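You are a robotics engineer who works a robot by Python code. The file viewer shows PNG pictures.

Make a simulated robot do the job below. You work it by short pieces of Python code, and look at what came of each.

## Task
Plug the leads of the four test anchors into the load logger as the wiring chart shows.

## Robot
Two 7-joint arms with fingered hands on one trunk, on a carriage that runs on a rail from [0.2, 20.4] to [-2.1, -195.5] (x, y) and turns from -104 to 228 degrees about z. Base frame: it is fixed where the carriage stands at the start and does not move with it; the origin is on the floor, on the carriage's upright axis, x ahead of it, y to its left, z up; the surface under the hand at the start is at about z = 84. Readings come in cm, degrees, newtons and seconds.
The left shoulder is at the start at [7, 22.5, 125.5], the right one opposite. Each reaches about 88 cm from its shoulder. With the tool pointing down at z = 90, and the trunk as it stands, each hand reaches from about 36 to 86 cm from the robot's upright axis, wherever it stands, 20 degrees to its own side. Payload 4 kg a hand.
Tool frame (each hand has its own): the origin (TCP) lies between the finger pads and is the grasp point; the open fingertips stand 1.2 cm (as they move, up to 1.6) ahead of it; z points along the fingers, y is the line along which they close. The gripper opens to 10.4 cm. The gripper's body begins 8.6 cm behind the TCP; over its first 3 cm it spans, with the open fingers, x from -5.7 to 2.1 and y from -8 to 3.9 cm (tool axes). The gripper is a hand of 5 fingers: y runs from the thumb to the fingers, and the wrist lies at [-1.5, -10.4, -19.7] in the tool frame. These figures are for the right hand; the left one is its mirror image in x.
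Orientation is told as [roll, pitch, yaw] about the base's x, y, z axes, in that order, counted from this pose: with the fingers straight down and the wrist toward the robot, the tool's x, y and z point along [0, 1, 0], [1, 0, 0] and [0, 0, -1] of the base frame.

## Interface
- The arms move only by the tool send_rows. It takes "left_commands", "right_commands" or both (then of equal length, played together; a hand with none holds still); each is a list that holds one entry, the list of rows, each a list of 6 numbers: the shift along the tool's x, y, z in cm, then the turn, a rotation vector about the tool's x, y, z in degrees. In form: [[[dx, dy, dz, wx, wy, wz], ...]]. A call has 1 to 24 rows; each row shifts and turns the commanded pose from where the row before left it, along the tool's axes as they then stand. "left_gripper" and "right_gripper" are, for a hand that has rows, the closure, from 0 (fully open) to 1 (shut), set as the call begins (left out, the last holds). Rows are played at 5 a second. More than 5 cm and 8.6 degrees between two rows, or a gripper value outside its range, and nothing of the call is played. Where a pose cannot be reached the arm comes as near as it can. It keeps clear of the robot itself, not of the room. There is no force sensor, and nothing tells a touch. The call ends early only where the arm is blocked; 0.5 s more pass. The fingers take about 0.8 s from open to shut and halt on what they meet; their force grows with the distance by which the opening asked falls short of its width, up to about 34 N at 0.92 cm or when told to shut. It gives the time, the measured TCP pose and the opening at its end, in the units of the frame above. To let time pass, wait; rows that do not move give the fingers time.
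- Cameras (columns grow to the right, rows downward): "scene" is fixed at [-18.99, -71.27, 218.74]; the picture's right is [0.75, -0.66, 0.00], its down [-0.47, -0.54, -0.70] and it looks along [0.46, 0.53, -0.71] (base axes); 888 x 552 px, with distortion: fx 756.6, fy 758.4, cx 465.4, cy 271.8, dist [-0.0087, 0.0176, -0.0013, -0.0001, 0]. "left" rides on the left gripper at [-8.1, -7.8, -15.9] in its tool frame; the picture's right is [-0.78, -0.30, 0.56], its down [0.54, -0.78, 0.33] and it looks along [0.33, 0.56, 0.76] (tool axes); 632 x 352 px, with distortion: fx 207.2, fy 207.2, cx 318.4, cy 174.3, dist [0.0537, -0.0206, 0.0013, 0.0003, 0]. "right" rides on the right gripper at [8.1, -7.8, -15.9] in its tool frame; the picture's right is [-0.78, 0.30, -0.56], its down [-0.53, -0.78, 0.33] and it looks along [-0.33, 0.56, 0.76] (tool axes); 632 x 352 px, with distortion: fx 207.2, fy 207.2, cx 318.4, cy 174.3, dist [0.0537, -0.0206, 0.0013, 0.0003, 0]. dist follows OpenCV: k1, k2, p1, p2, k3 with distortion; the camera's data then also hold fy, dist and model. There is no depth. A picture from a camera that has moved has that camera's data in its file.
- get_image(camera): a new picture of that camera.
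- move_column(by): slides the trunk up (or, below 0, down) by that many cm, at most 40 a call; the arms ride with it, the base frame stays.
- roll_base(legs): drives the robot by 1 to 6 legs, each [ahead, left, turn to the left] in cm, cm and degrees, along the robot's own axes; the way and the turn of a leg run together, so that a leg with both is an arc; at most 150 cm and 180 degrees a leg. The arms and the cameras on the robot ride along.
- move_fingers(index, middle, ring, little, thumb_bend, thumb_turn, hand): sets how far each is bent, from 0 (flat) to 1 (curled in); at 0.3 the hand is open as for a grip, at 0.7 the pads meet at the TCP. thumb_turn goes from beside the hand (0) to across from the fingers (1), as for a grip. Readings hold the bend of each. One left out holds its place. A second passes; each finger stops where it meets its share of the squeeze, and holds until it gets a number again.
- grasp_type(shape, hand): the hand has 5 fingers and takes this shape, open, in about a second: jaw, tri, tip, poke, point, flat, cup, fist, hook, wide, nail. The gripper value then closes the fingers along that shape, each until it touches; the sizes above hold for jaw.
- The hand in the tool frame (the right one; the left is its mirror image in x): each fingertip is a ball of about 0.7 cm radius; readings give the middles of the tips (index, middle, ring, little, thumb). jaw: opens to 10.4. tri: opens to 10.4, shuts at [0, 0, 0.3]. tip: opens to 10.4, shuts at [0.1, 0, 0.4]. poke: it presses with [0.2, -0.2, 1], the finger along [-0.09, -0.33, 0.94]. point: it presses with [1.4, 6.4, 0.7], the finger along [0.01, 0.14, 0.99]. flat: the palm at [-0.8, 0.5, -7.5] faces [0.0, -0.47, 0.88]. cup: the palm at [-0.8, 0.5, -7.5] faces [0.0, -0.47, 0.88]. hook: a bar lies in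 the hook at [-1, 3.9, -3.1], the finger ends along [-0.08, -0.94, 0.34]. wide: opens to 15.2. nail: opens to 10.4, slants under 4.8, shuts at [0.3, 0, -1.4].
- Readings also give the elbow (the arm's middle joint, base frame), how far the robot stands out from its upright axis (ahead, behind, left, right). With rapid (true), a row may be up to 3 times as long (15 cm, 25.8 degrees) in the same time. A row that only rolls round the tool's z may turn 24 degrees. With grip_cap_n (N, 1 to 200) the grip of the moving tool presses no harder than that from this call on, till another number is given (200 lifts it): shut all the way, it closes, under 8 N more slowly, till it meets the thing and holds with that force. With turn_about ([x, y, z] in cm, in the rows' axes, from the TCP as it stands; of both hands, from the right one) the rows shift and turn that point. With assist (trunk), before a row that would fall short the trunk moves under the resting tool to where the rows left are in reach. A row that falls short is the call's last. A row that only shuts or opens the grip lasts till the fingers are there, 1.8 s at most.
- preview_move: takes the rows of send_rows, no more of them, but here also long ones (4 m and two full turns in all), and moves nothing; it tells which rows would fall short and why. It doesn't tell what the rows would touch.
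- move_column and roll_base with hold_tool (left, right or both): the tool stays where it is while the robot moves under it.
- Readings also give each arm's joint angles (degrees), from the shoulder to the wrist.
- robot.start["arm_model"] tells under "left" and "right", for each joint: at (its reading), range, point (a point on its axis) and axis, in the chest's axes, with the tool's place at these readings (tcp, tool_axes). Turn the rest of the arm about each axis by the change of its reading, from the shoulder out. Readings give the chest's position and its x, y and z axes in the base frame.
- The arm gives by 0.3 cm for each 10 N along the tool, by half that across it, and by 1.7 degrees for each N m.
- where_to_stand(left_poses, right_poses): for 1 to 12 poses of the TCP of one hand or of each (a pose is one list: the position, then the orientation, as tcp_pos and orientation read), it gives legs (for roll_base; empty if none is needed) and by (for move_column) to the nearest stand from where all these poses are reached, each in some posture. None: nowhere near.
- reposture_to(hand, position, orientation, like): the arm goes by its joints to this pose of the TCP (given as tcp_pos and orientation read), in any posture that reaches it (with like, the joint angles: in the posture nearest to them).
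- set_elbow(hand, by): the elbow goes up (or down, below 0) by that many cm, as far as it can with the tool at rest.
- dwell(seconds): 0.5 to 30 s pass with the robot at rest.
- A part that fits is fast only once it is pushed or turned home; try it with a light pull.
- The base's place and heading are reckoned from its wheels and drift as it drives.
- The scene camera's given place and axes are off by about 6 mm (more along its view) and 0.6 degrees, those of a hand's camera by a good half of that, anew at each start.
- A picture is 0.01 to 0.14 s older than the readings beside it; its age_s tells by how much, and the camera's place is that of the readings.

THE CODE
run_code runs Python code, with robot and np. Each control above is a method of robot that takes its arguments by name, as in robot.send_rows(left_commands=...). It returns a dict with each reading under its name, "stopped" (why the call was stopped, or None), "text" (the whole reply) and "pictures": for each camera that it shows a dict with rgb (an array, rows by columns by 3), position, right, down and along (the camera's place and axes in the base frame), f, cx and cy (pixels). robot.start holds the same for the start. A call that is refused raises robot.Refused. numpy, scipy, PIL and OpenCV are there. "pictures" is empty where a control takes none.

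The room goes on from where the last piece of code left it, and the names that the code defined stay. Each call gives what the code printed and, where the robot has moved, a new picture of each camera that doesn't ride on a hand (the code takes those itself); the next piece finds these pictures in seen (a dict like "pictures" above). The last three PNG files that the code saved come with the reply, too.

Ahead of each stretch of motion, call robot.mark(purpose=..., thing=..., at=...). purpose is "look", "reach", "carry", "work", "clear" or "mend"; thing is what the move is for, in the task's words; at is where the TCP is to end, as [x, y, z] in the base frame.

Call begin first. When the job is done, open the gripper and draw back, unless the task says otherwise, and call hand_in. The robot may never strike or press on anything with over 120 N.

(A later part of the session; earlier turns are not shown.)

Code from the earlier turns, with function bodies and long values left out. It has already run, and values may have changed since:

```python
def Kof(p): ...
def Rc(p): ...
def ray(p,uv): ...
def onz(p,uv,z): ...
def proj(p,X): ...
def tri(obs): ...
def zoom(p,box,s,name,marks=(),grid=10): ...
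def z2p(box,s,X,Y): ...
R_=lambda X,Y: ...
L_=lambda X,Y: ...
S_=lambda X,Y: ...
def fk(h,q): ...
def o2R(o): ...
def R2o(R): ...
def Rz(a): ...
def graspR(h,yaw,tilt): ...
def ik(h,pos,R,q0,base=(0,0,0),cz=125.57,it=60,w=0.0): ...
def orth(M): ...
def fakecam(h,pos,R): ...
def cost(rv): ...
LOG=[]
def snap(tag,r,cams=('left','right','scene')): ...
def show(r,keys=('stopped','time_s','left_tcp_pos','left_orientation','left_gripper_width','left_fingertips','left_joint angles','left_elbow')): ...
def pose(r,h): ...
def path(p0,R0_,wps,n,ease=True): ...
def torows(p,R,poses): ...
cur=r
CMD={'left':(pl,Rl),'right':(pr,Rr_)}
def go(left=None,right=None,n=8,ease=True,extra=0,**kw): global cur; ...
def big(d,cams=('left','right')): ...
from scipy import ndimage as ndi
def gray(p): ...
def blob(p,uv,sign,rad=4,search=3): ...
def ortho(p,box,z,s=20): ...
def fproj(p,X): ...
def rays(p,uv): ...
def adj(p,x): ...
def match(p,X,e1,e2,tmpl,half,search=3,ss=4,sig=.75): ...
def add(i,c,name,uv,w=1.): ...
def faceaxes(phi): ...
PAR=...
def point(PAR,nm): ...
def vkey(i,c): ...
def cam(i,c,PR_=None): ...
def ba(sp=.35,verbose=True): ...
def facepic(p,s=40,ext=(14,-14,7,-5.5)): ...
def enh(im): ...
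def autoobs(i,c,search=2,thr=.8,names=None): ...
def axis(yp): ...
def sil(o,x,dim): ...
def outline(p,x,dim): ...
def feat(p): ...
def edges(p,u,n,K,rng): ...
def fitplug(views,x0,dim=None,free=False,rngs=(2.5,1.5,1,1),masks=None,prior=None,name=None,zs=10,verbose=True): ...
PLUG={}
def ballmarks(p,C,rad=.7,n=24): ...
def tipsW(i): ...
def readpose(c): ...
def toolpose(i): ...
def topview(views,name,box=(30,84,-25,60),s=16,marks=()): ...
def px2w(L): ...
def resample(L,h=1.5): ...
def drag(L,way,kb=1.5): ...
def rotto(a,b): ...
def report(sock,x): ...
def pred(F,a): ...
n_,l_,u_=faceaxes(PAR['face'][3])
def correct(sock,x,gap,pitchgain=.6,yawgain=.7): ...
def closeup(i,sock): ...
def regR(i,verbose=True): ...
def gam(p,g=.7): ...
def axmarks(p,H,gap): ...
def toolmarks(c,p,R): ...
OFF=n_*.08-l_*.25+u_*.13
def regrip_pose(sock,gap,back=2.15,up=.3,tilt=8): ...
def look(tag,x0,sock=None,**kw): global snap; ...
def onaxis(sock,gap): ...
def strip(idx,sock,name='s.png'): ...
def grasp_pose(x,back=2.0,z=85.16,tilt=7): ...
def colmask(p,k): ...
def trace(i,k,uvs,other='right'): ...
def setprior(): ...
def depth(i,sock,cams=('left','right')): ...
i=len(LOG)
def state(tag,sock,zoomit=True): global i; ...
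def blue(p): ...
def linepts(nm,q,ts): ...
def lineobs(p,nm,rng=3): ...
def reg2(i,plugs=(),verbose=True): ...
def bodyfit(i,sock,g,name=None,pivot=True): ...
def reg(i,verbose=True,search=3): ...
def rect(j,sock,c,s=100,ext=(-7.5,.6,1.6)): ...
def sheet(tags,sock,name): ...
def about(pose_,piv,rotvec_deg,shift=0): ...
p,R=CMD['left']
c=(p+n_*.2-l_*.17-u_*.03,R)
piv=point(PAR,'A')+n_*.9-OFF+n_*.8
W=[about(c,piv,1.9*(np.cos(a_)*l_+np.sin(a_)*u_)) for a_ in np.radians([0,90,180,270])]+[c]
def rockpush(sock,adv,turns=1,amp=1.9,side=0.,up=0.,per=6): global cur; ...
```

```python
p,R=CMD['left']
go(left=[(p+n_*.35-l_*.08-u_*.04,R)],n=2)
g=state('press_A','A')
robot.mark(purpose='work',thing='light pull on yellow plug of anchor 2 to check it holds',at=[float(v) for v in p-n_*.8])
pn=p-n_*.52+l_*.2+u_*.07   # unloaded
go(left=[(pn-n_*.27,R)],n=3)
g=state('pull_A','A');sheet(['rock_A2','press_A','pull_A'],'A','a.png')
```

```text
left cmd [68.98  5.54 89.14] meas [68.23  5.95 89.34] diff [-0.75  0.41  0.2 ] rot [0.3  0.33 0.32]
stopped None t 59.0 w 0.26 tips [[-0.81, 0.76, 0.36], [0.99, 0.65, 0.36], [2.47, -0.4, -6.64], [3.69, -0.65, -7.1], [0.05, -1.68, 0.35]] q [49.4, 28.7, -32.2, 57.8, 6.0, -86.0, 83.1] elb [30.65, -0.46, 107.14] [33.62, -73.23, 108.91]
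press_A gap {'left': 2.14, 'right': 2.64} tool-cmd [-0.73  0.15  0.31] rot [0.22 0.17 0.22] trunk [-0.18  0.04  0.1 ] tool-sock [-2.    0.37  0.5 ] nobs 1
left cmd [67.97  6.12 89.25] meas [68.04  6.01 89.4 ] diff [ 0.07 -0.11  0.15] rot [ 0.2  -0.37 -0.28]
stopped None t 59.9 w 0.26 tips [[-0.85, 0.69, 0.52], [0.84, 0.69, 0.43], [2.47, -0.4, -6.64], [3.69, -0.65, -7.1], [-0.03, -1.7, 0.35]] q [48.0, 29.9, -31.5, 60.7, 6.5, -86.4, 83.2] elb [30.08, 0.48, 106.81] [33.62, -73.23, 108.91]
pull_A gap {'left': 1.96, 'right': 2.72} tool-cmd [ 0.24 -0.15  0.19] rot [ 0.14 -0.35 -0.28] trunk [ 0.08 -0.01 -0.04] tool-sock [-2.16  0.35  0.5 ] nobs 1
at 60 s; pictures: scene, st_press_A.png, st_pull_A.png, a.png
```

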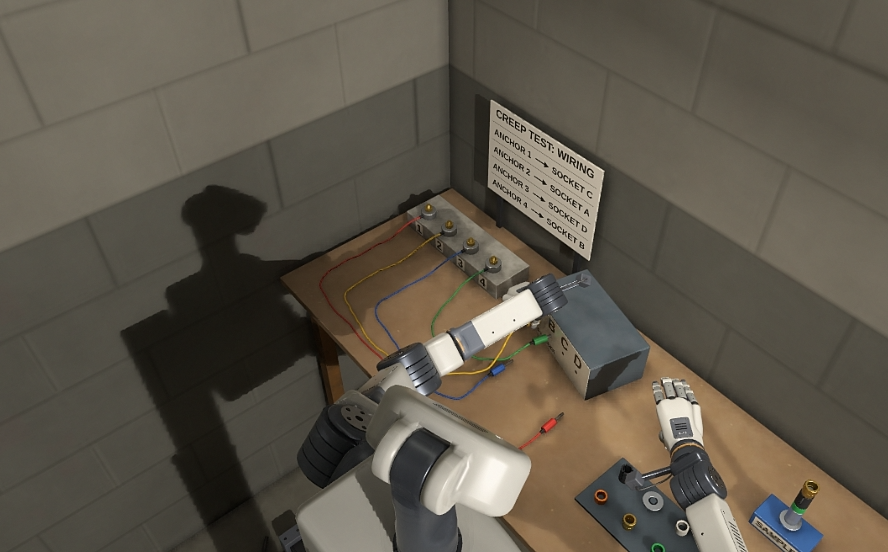

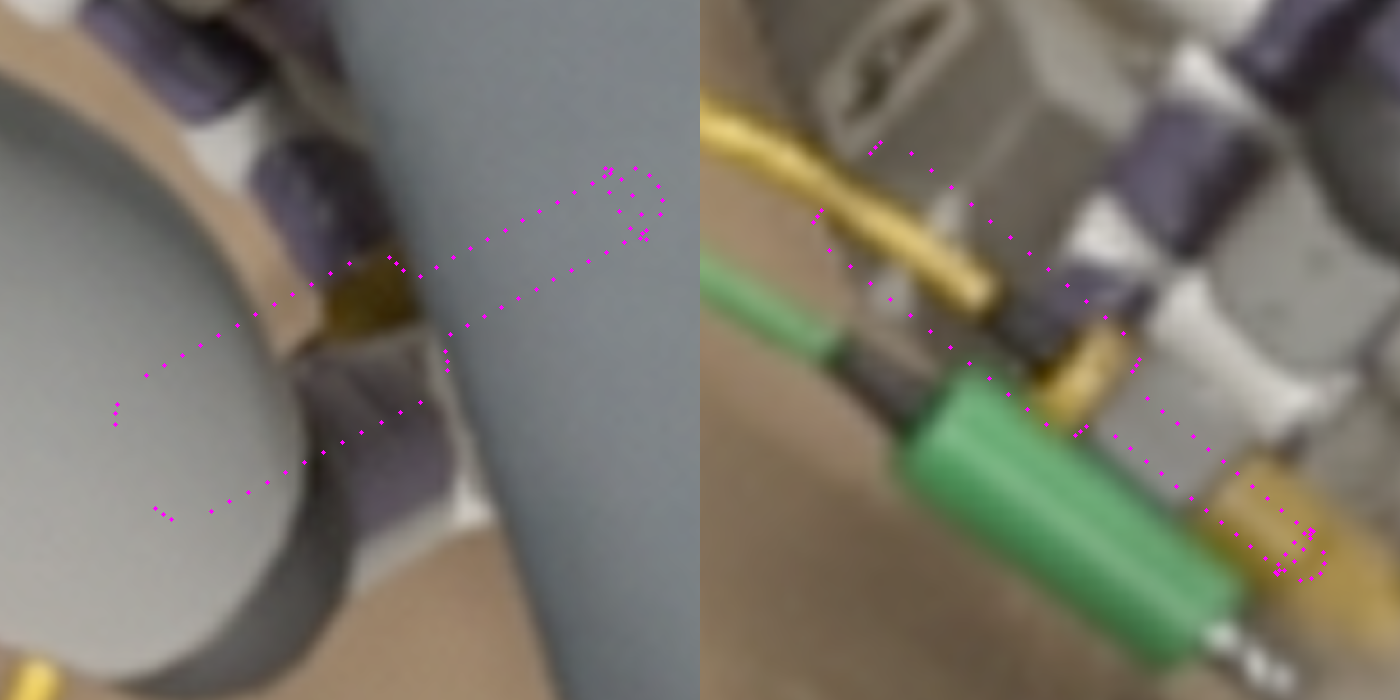

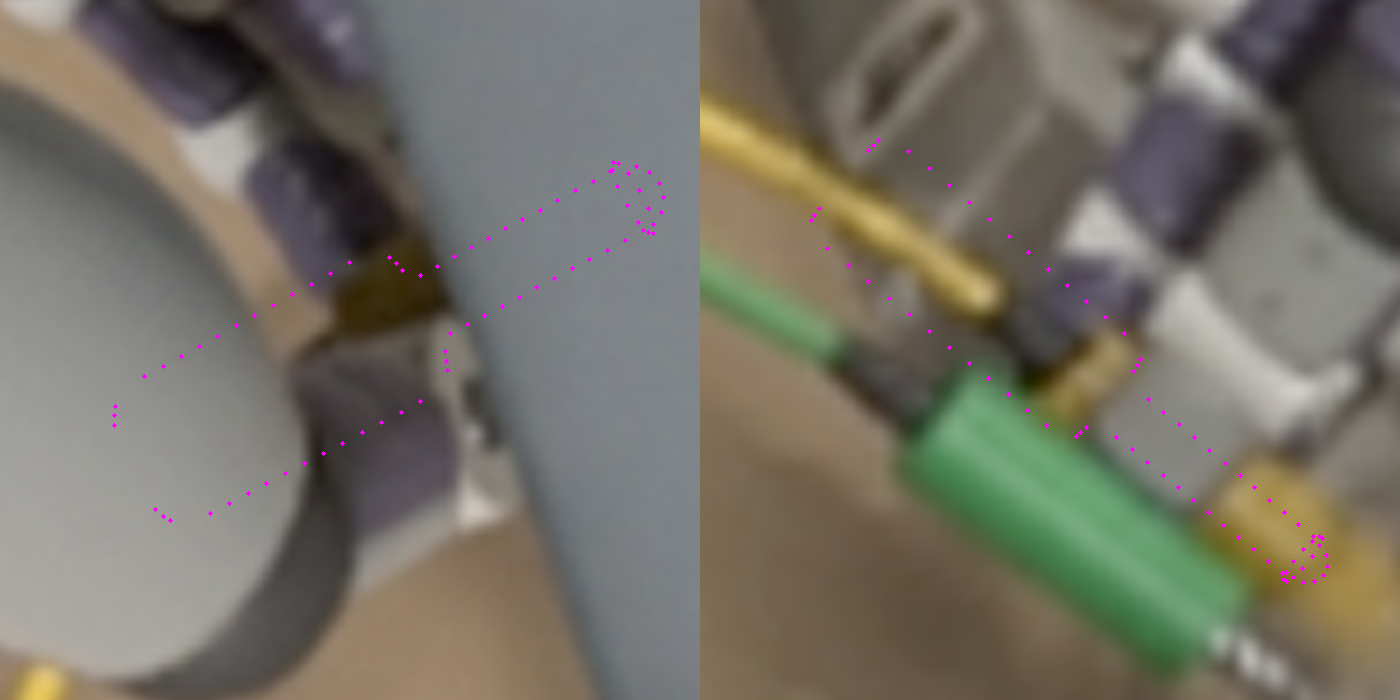

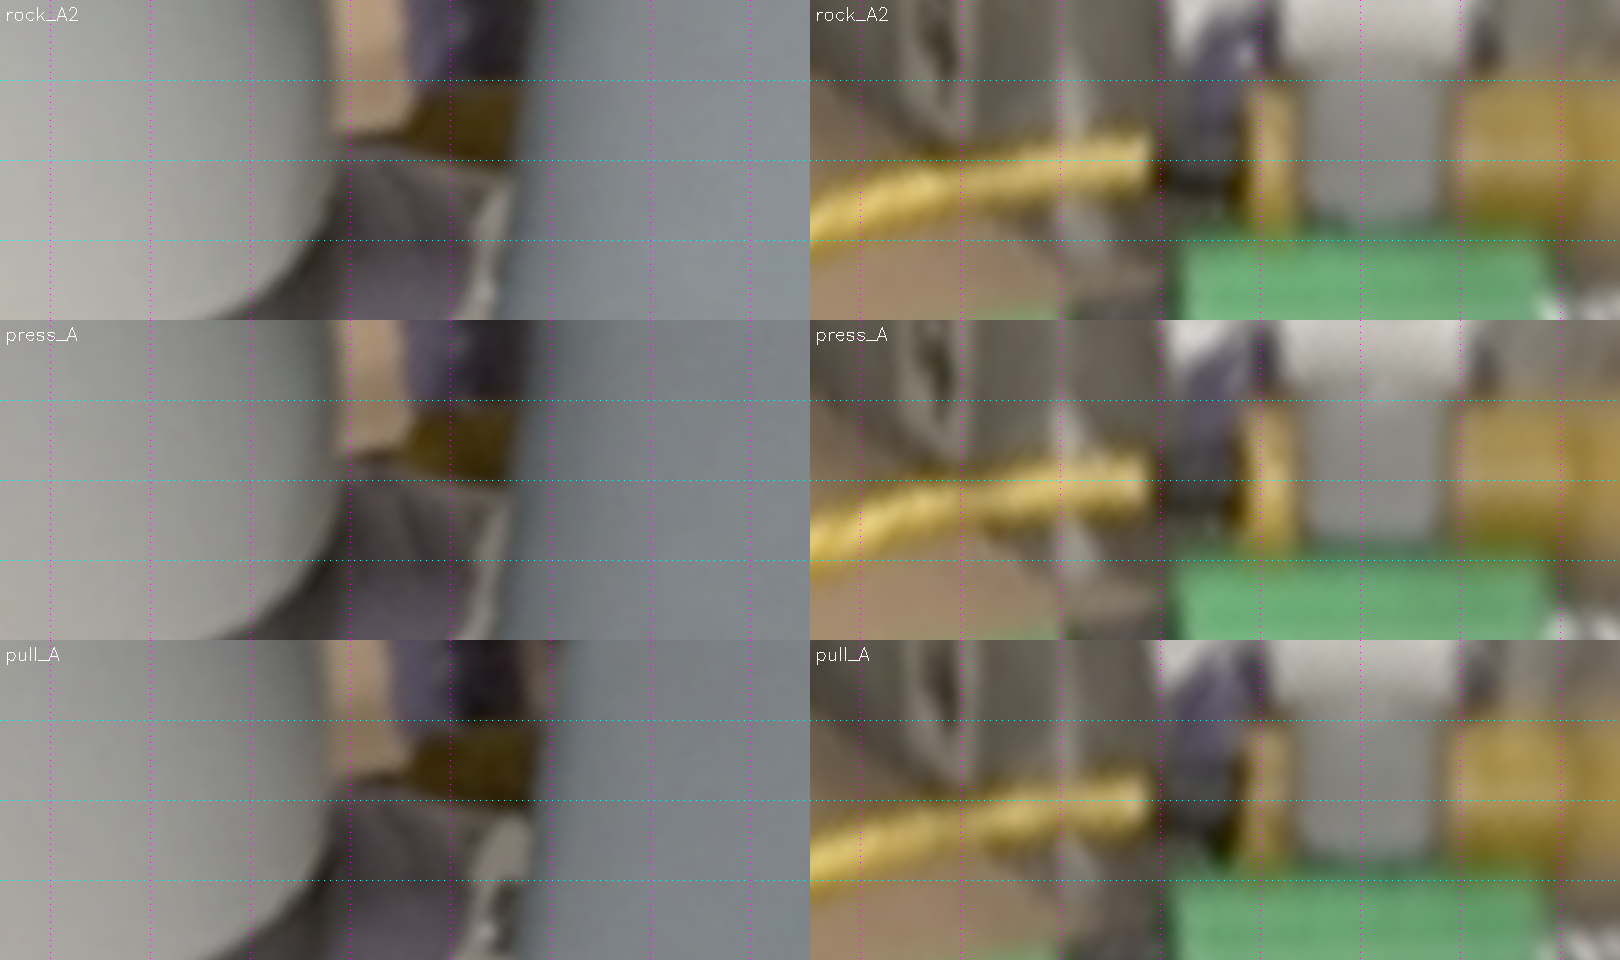

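```python
DONE={'B'}
robot.mark(purpose='clear',thing='yellow plug of anchor 2',at=[float(v) for v in pn+u_*3])
go(left=[(pn,R)],n=1,extra=1,left_gripper=0.72)
t=regrip_pose('B',1.17,back=2.12,up=.3,tilt=7);t=(t[0]+l_*.15,graspR('left',PAR['face'][3],7))
robot.mark(purpose='mend',thing='green plug of anchor 4, not yet home in socket B',at=[float(v) for v in t[0]])
go(left=[(pn+u_*2.2-n_*.5,R),((pn+t[0])/2+u_*3.1-n_*.4,t[1]),(t[0]+u_*2.2-n_*.1,t[1]),t],n=10)
g=state('regrip_B3','B');sheet(['pre_yellow','regrip_B3'],'B','b.png');big(LOG[i],('left',))
```

```text
left cmd [68.22  6.05 89.25] meas [67.99  6.03 89.4 ] diff [-0.23 -0.02  0.15] rot [ 0.07 -0.12 -0.08]
stopped None t 60.8 w 3.01 tips [[-0.8, 2.17, 0.44], [0.87, 2.07, 0.47], [2.5, -0.57, -6.3], [3.68, -0.85, -6.76], [0.05, -2.68, 0.26]] q [48.3, 29.6, -31.6, 60.0, 6.4, -86.3, 83.1] elb [30.18, -0.01, 106.71] [33.62, -73.23, 108.91]
left cmd [65.52  1.07 89.11] meas [65.46  0.98 89.23] diff [-0.06 -0.09  0.12] rot [ 0.28  0.23 -0.08]
stopped None t 63.1 w 3.13 tips [[-0.8, 2.17, 0.44], [0.88, 2.21, 0.47], [2.46, -0.73, -5.62], [3.58, -0.79, -6.17], [-0.02, -2.22, 0.24]] q [42.5, 29.7, -32.2, 73.2, 5.4, -93.5, 89.1] elb [28.03, 0.24, 104.76] [33.62, -73.23, 108.91]
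regrip_B3 gap {'left': 1.22, 'right': 1.16} tool-cmd [ 0.07 -0.33  0.18] rot [ 0.15  0.23 -0.08] trunk [0.03 0.03 0.03] tool-sock [-3.3   0.27  0.35] nobs 1
at 63 s; pictures: scene, st_regrip_B3.png, b.png, l.png
```

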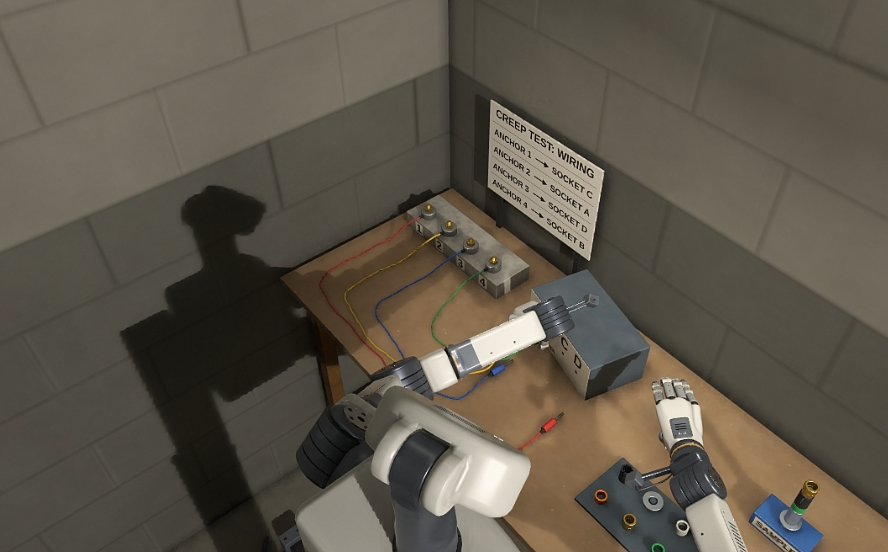

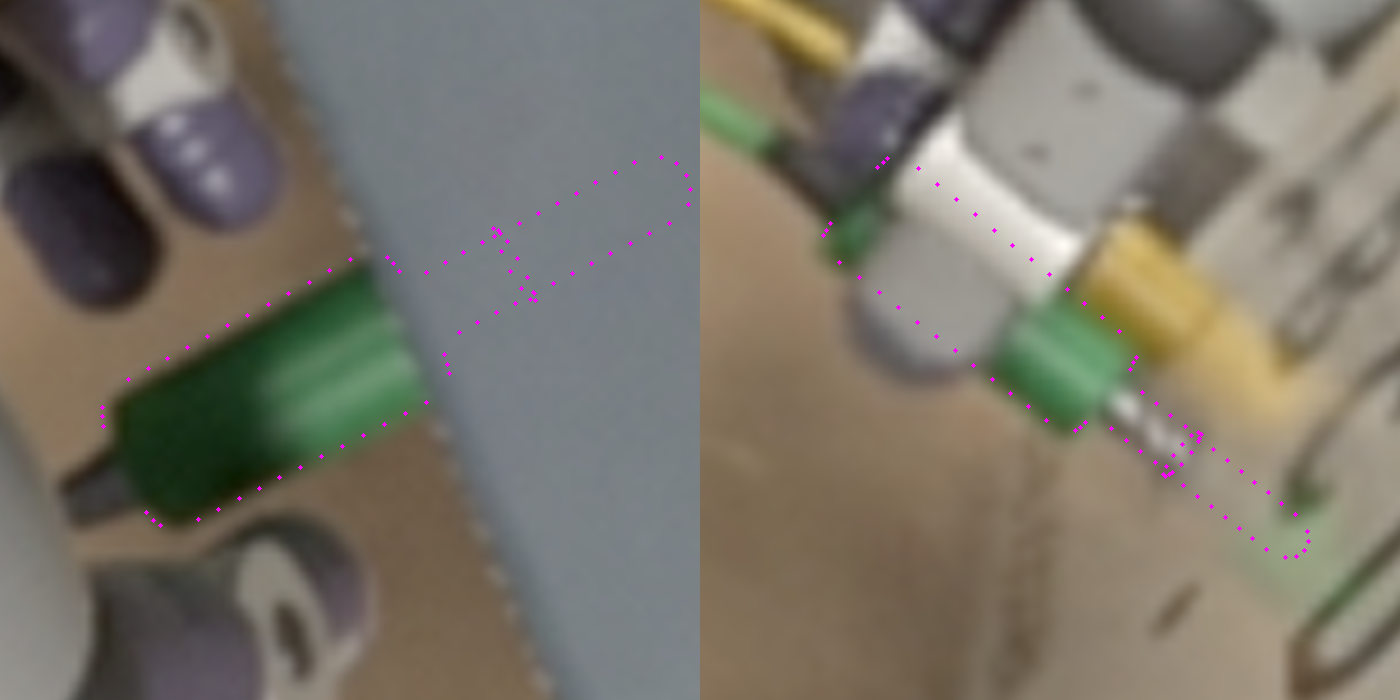

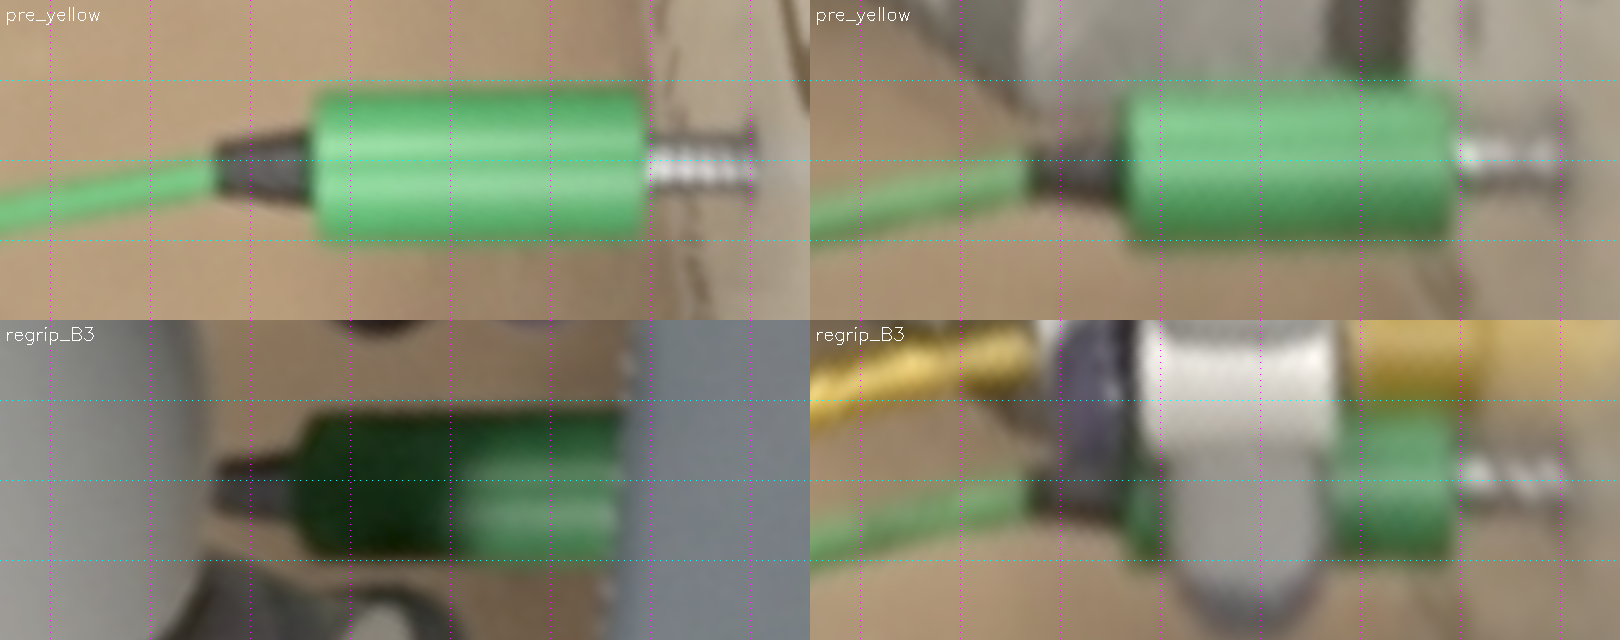

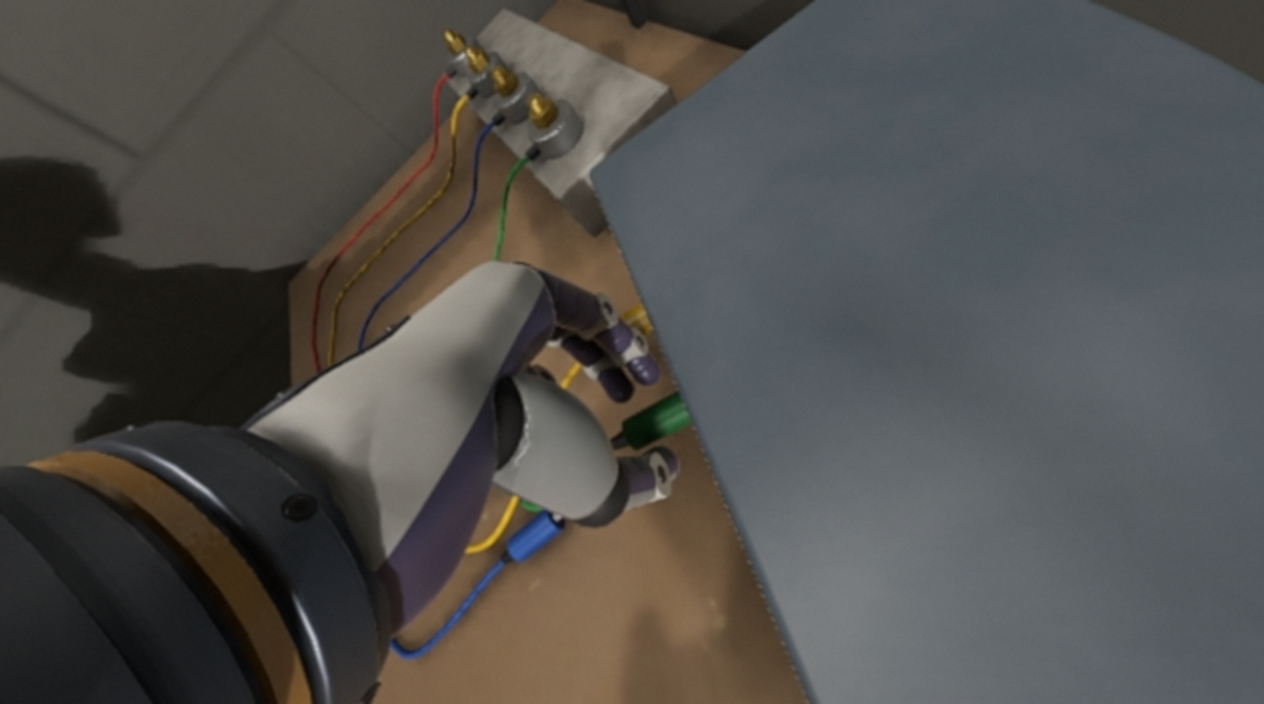

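```python
robot.mark(purpose='work',thing='press green plug of anchor 4 home in socket B',at=[float(v) for v in t[0]+n_*1.2])
p,R=CMD['left']
go(left=[(p+l_*.08,R)],n=1,extra=2,left_gripper=1.0,grip_cap_n=34)
pB=CMD['left'][0].copy()
rockpush('B',1.15,turns=2,side=-.3,up=0.)
g=state('rock_B','B');sheet(['regrip_B3','rock_B'],'B','b.png')
```

```text
left cmd [65.54  1.15 89.11] meas [65.37  0.98 89.18] diff [-0.17 -0.17  0.07] rot [ 0.22  0.04 -0.08]
stopped None t 65.2 w 0.71 tips [[-0.76, 0.64, 0.43], [0.89, 0.6, 0.33], [2.51, -0.65, -6.14], [3.67, -0.69, -6.63], [0.01, -1.77, 0.27]] q [42.5, 29.7, -32.2, 73.1, 5.4, -93.3, 89.1] elb [28.02, 0.13, 104.48] [33.62, -73.23, 108.91]
stopped None t 68.2 w 0.56 [[-0.84, 0.68, 0.44], [0.92, 0.55, 0.37], [2.48, -0.39, -6.49], [3.7, -0.49, -6.97], [0.01, -1.77, 0.27]]
rock_B gap {'left': 1.6, 'right': 0.54} tool-cmd [-0.44  0.08  0.12] rot [0.04 0.35 0.17] trunk [-0.14  0.11  0.04] tool-sock [-2.66  0.46  0.29] nobs 1
at 68 s; pictures: scene, st_rock_B.png, b.png
```

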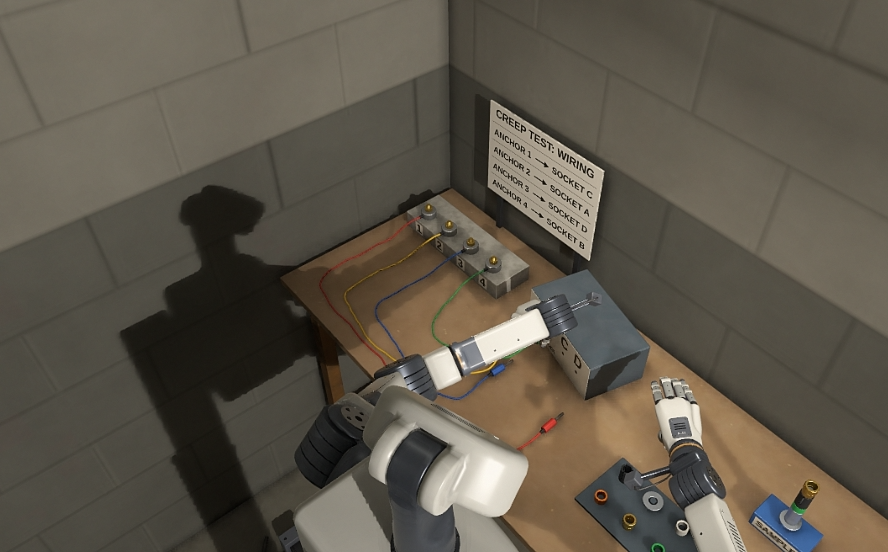

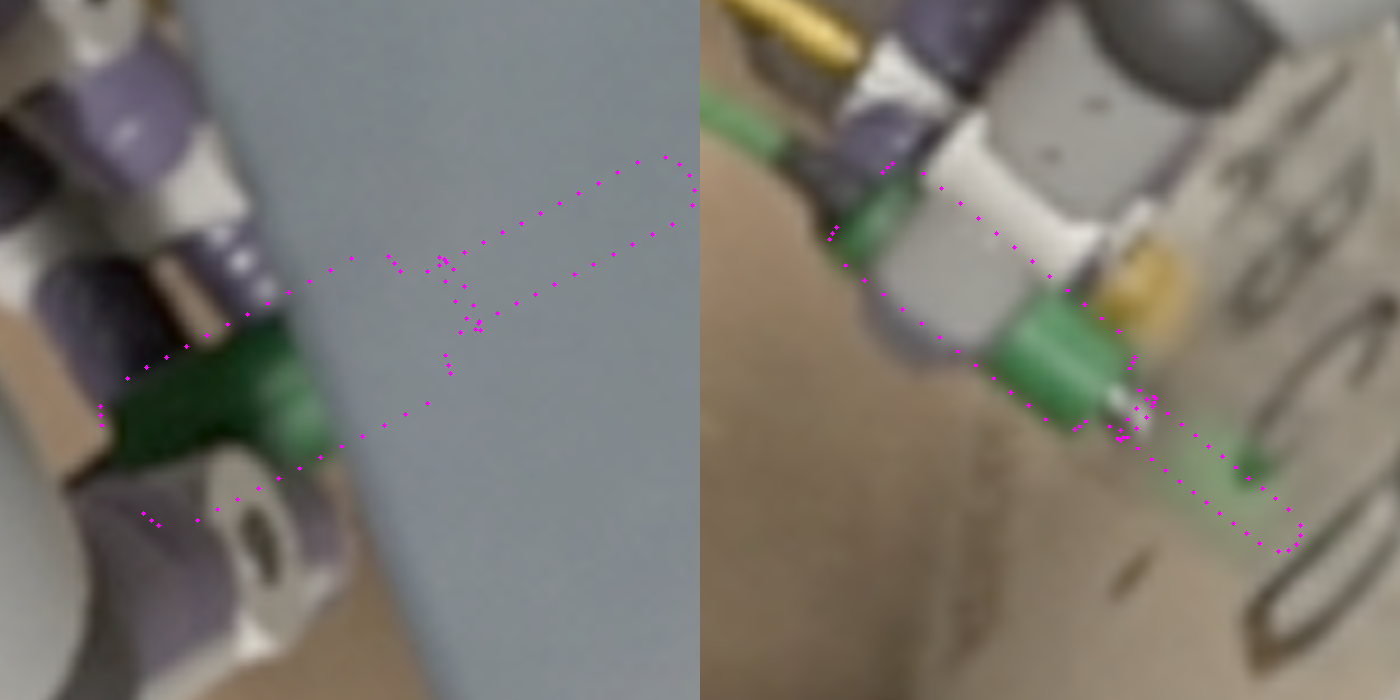

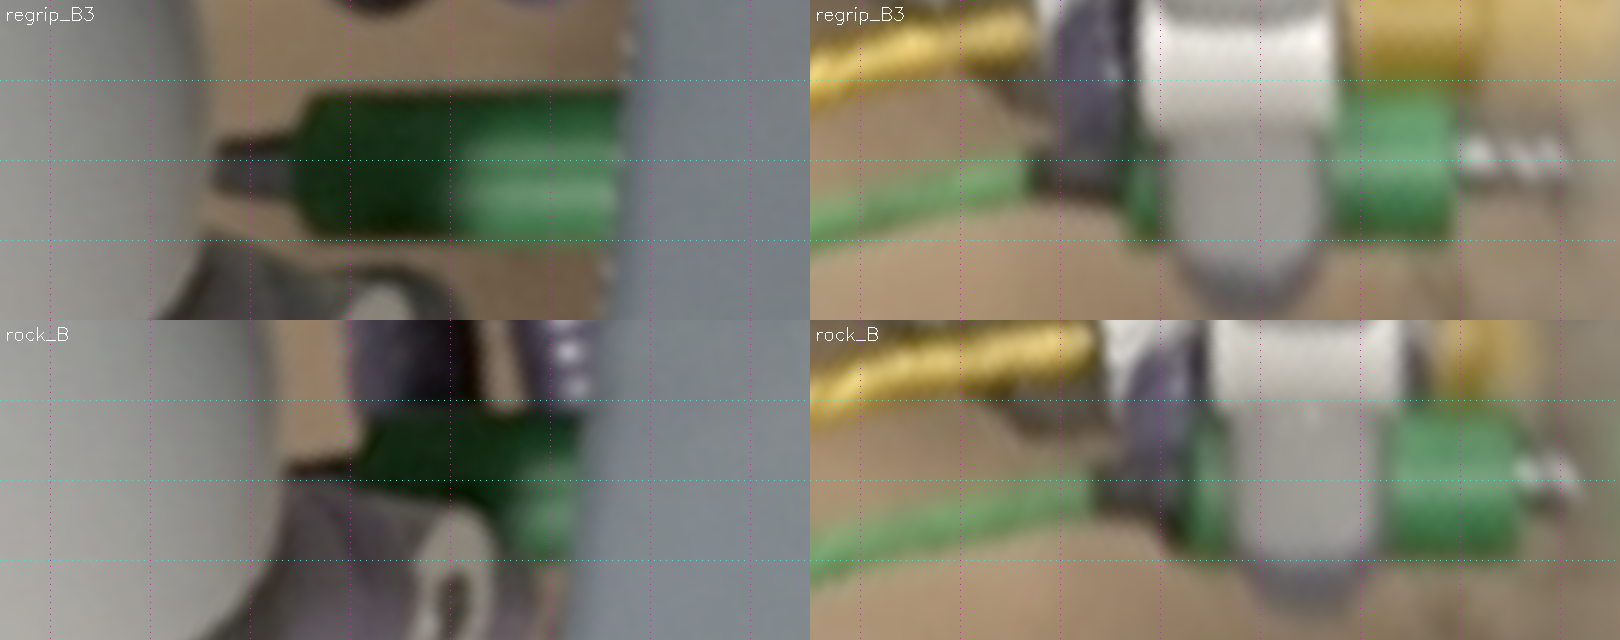

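```python
rockpush('B',.95,turns=2,side=-.07,up=0.,per=5)
g=state('press_B','B');sheet(['rock_B','press_B'],'B','b.png')
def leadend(j,sock):
    col={'A':'y','B':'g','C':'r','D':'b'}[sock];H=point(PAR,sock);p=cam(j,'right');m=colmask(p,col);ts=np.arange(-8,-3.6,.02)
    v=sum(ndi.map_coordinates(m,fproj(p,H+ts[:,None]*n_+b*u_)[:,::-1].T,order=1) for b in(-.15,-.05,.05));g=-np.gradient(ndi.gaussian_filter1d(v,5));return round(float(ts[g.argmax()]),2)
print([(LOG[j]['tag'],leadend(j,'B')) for j in(i-2,i-1,i)],[(LOG[j]['tag'],leadend(j,'A')) for j in(i-4,i-3)])
```

```text
stopped None t 70.9 w 0.55 [[-0.78, 0.68, 0.36], [0.92, 0.55, 0.37], [2.48, -0.39, -6.49], [3.7, -0.49, -6.97], [0.08, -1.79, 0.19]]
press_B gap {'left': 1.96, 'right': 2.86} tool-cmd [-0.75  0.14  0.17] rot [0.29 0.64 0.26] trunk [-0.27  0.09  0.11] tool-sock [-2.02  0.45  0.34] nobs 1
[('regrip_B3', -4.02), ('rock_B', -4.6), ('press_B', -4.06)] [('press_A', -3.92), ('pull_A', -3.92)]
at 71 s; pictures: scene, st_press_B.png, b.png
```

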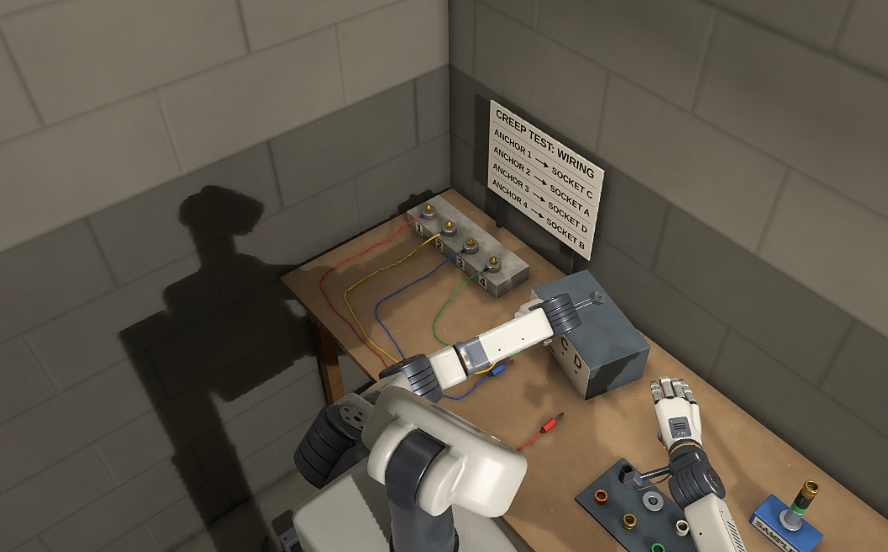

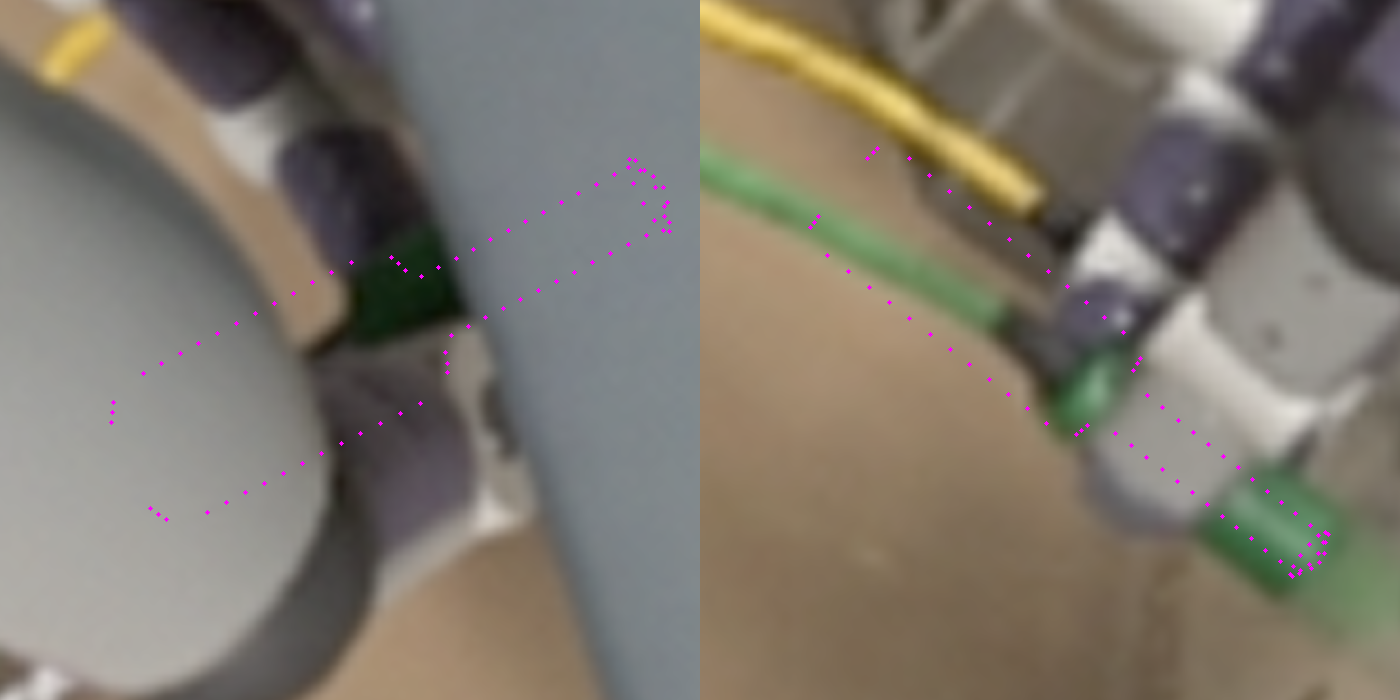

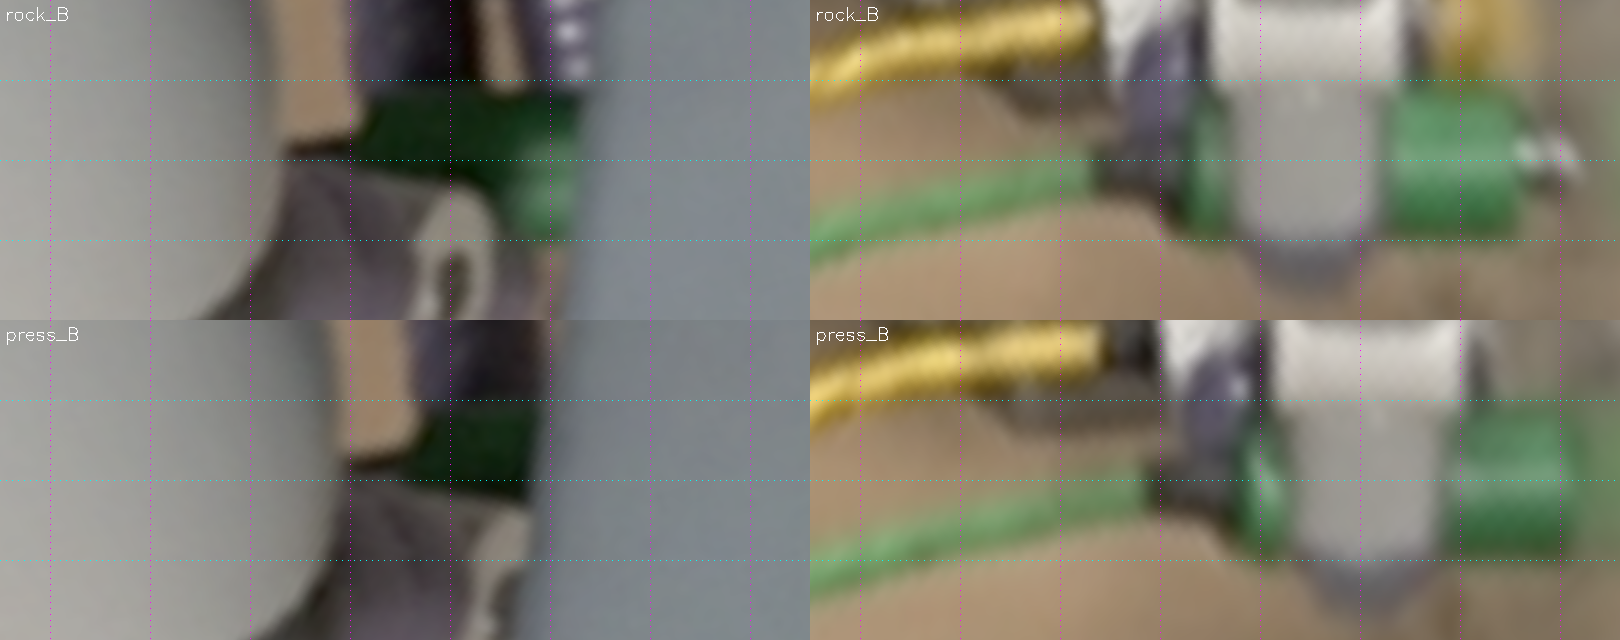

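```python
p,R=CMD['left'];pn=p-n_*0.83+l_*0.3+u_*0.05
robot.mark(purpose='work',thing='green lead plug: light pull check in socket B',at=[float(v) for v in pn-n_*.27])
go(left=[(pn-n_*.27,R)],n=3)
state('pull_B2','B');sheet(['press_B','pull_B2'],'B','x.png');print(leadend(i-1,'B'),leadend(i,'B'))
```

```text
left cmd [66.48  0.81 89.16] meas [66.42  0.64 89.27] diff [-0.06 -0.17  0.11] rot [ 0.07 -0.12 -0.18]
stopped None t 72.0 w 0.57 tips [[-0.82, 0.59, 0.44], [0.92, 0.55, 0.37], [2.48, -0.39, -6.49], [3.7, -0.49, -6.97], [0.04, -1.82, 0.17]] q [44.2, 28.5, -32.8, 70.1, 5.0, -92.1, 88.9] elb [29.08, -0.65, 104.83] [33.51, -73.46, 108.9]
pull_B2 gap {'left': 1.74, 'right': 2.86} tool-cmd [ 0.18 -0.17  0.14] rot [ 0.25 -0.02 -0.22] trunk [-0.    0.03 -0.1 ] tool-sock [-2.19  0.44  0.36] nobs 1
-4.06 -4.04
at 72 s; pictures: scene, st_pull_B2.png, x.png
```

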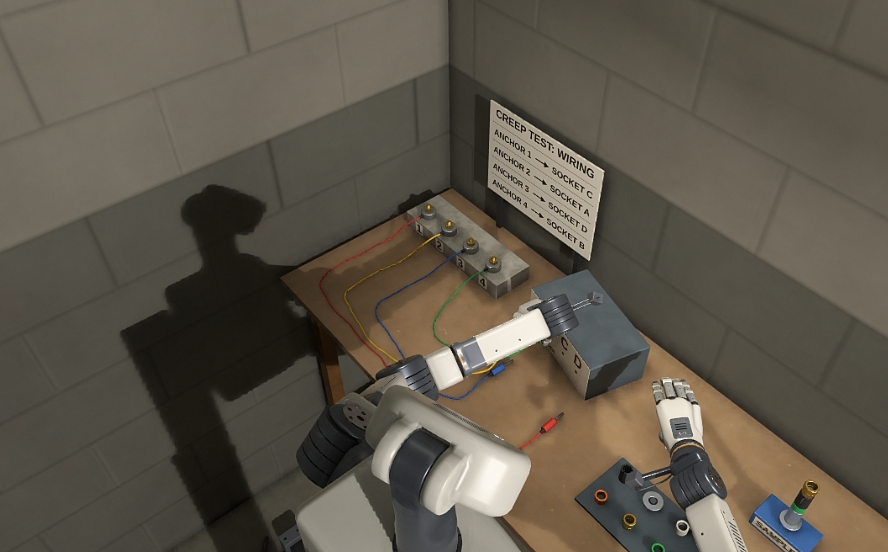

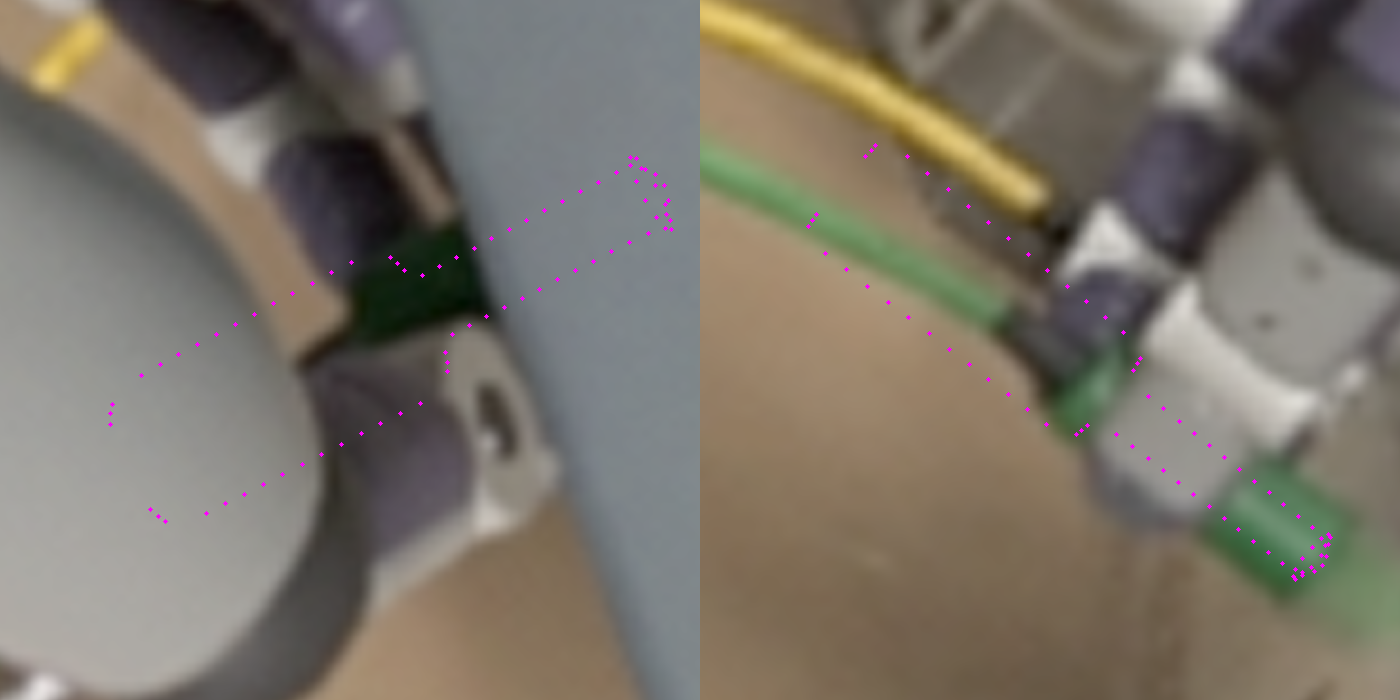

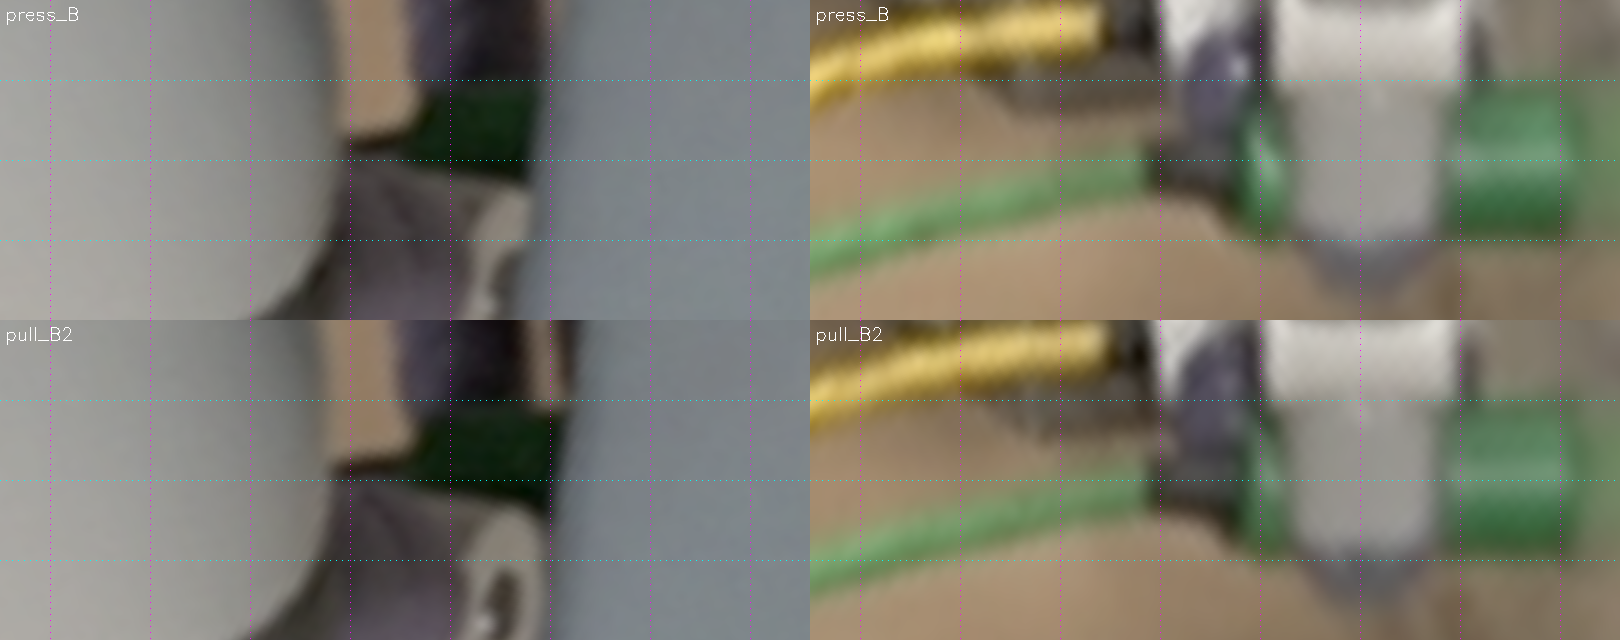

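```python
DONE|={'A','B'}
big(LOG[i])
c=cam(i,'right');q=fproj(c,PLUG['b'][:3])[0];print(q)
x0,y0=int(q[0])-90,int(q[1])-55
zoom(gam(c),(max(x0,0),max(y0,0),x0+180,y0+110),8,'z.png')
```

```text
[97.76 46.06]
at 72 s; pictures: l.png, r.png, z.png
```

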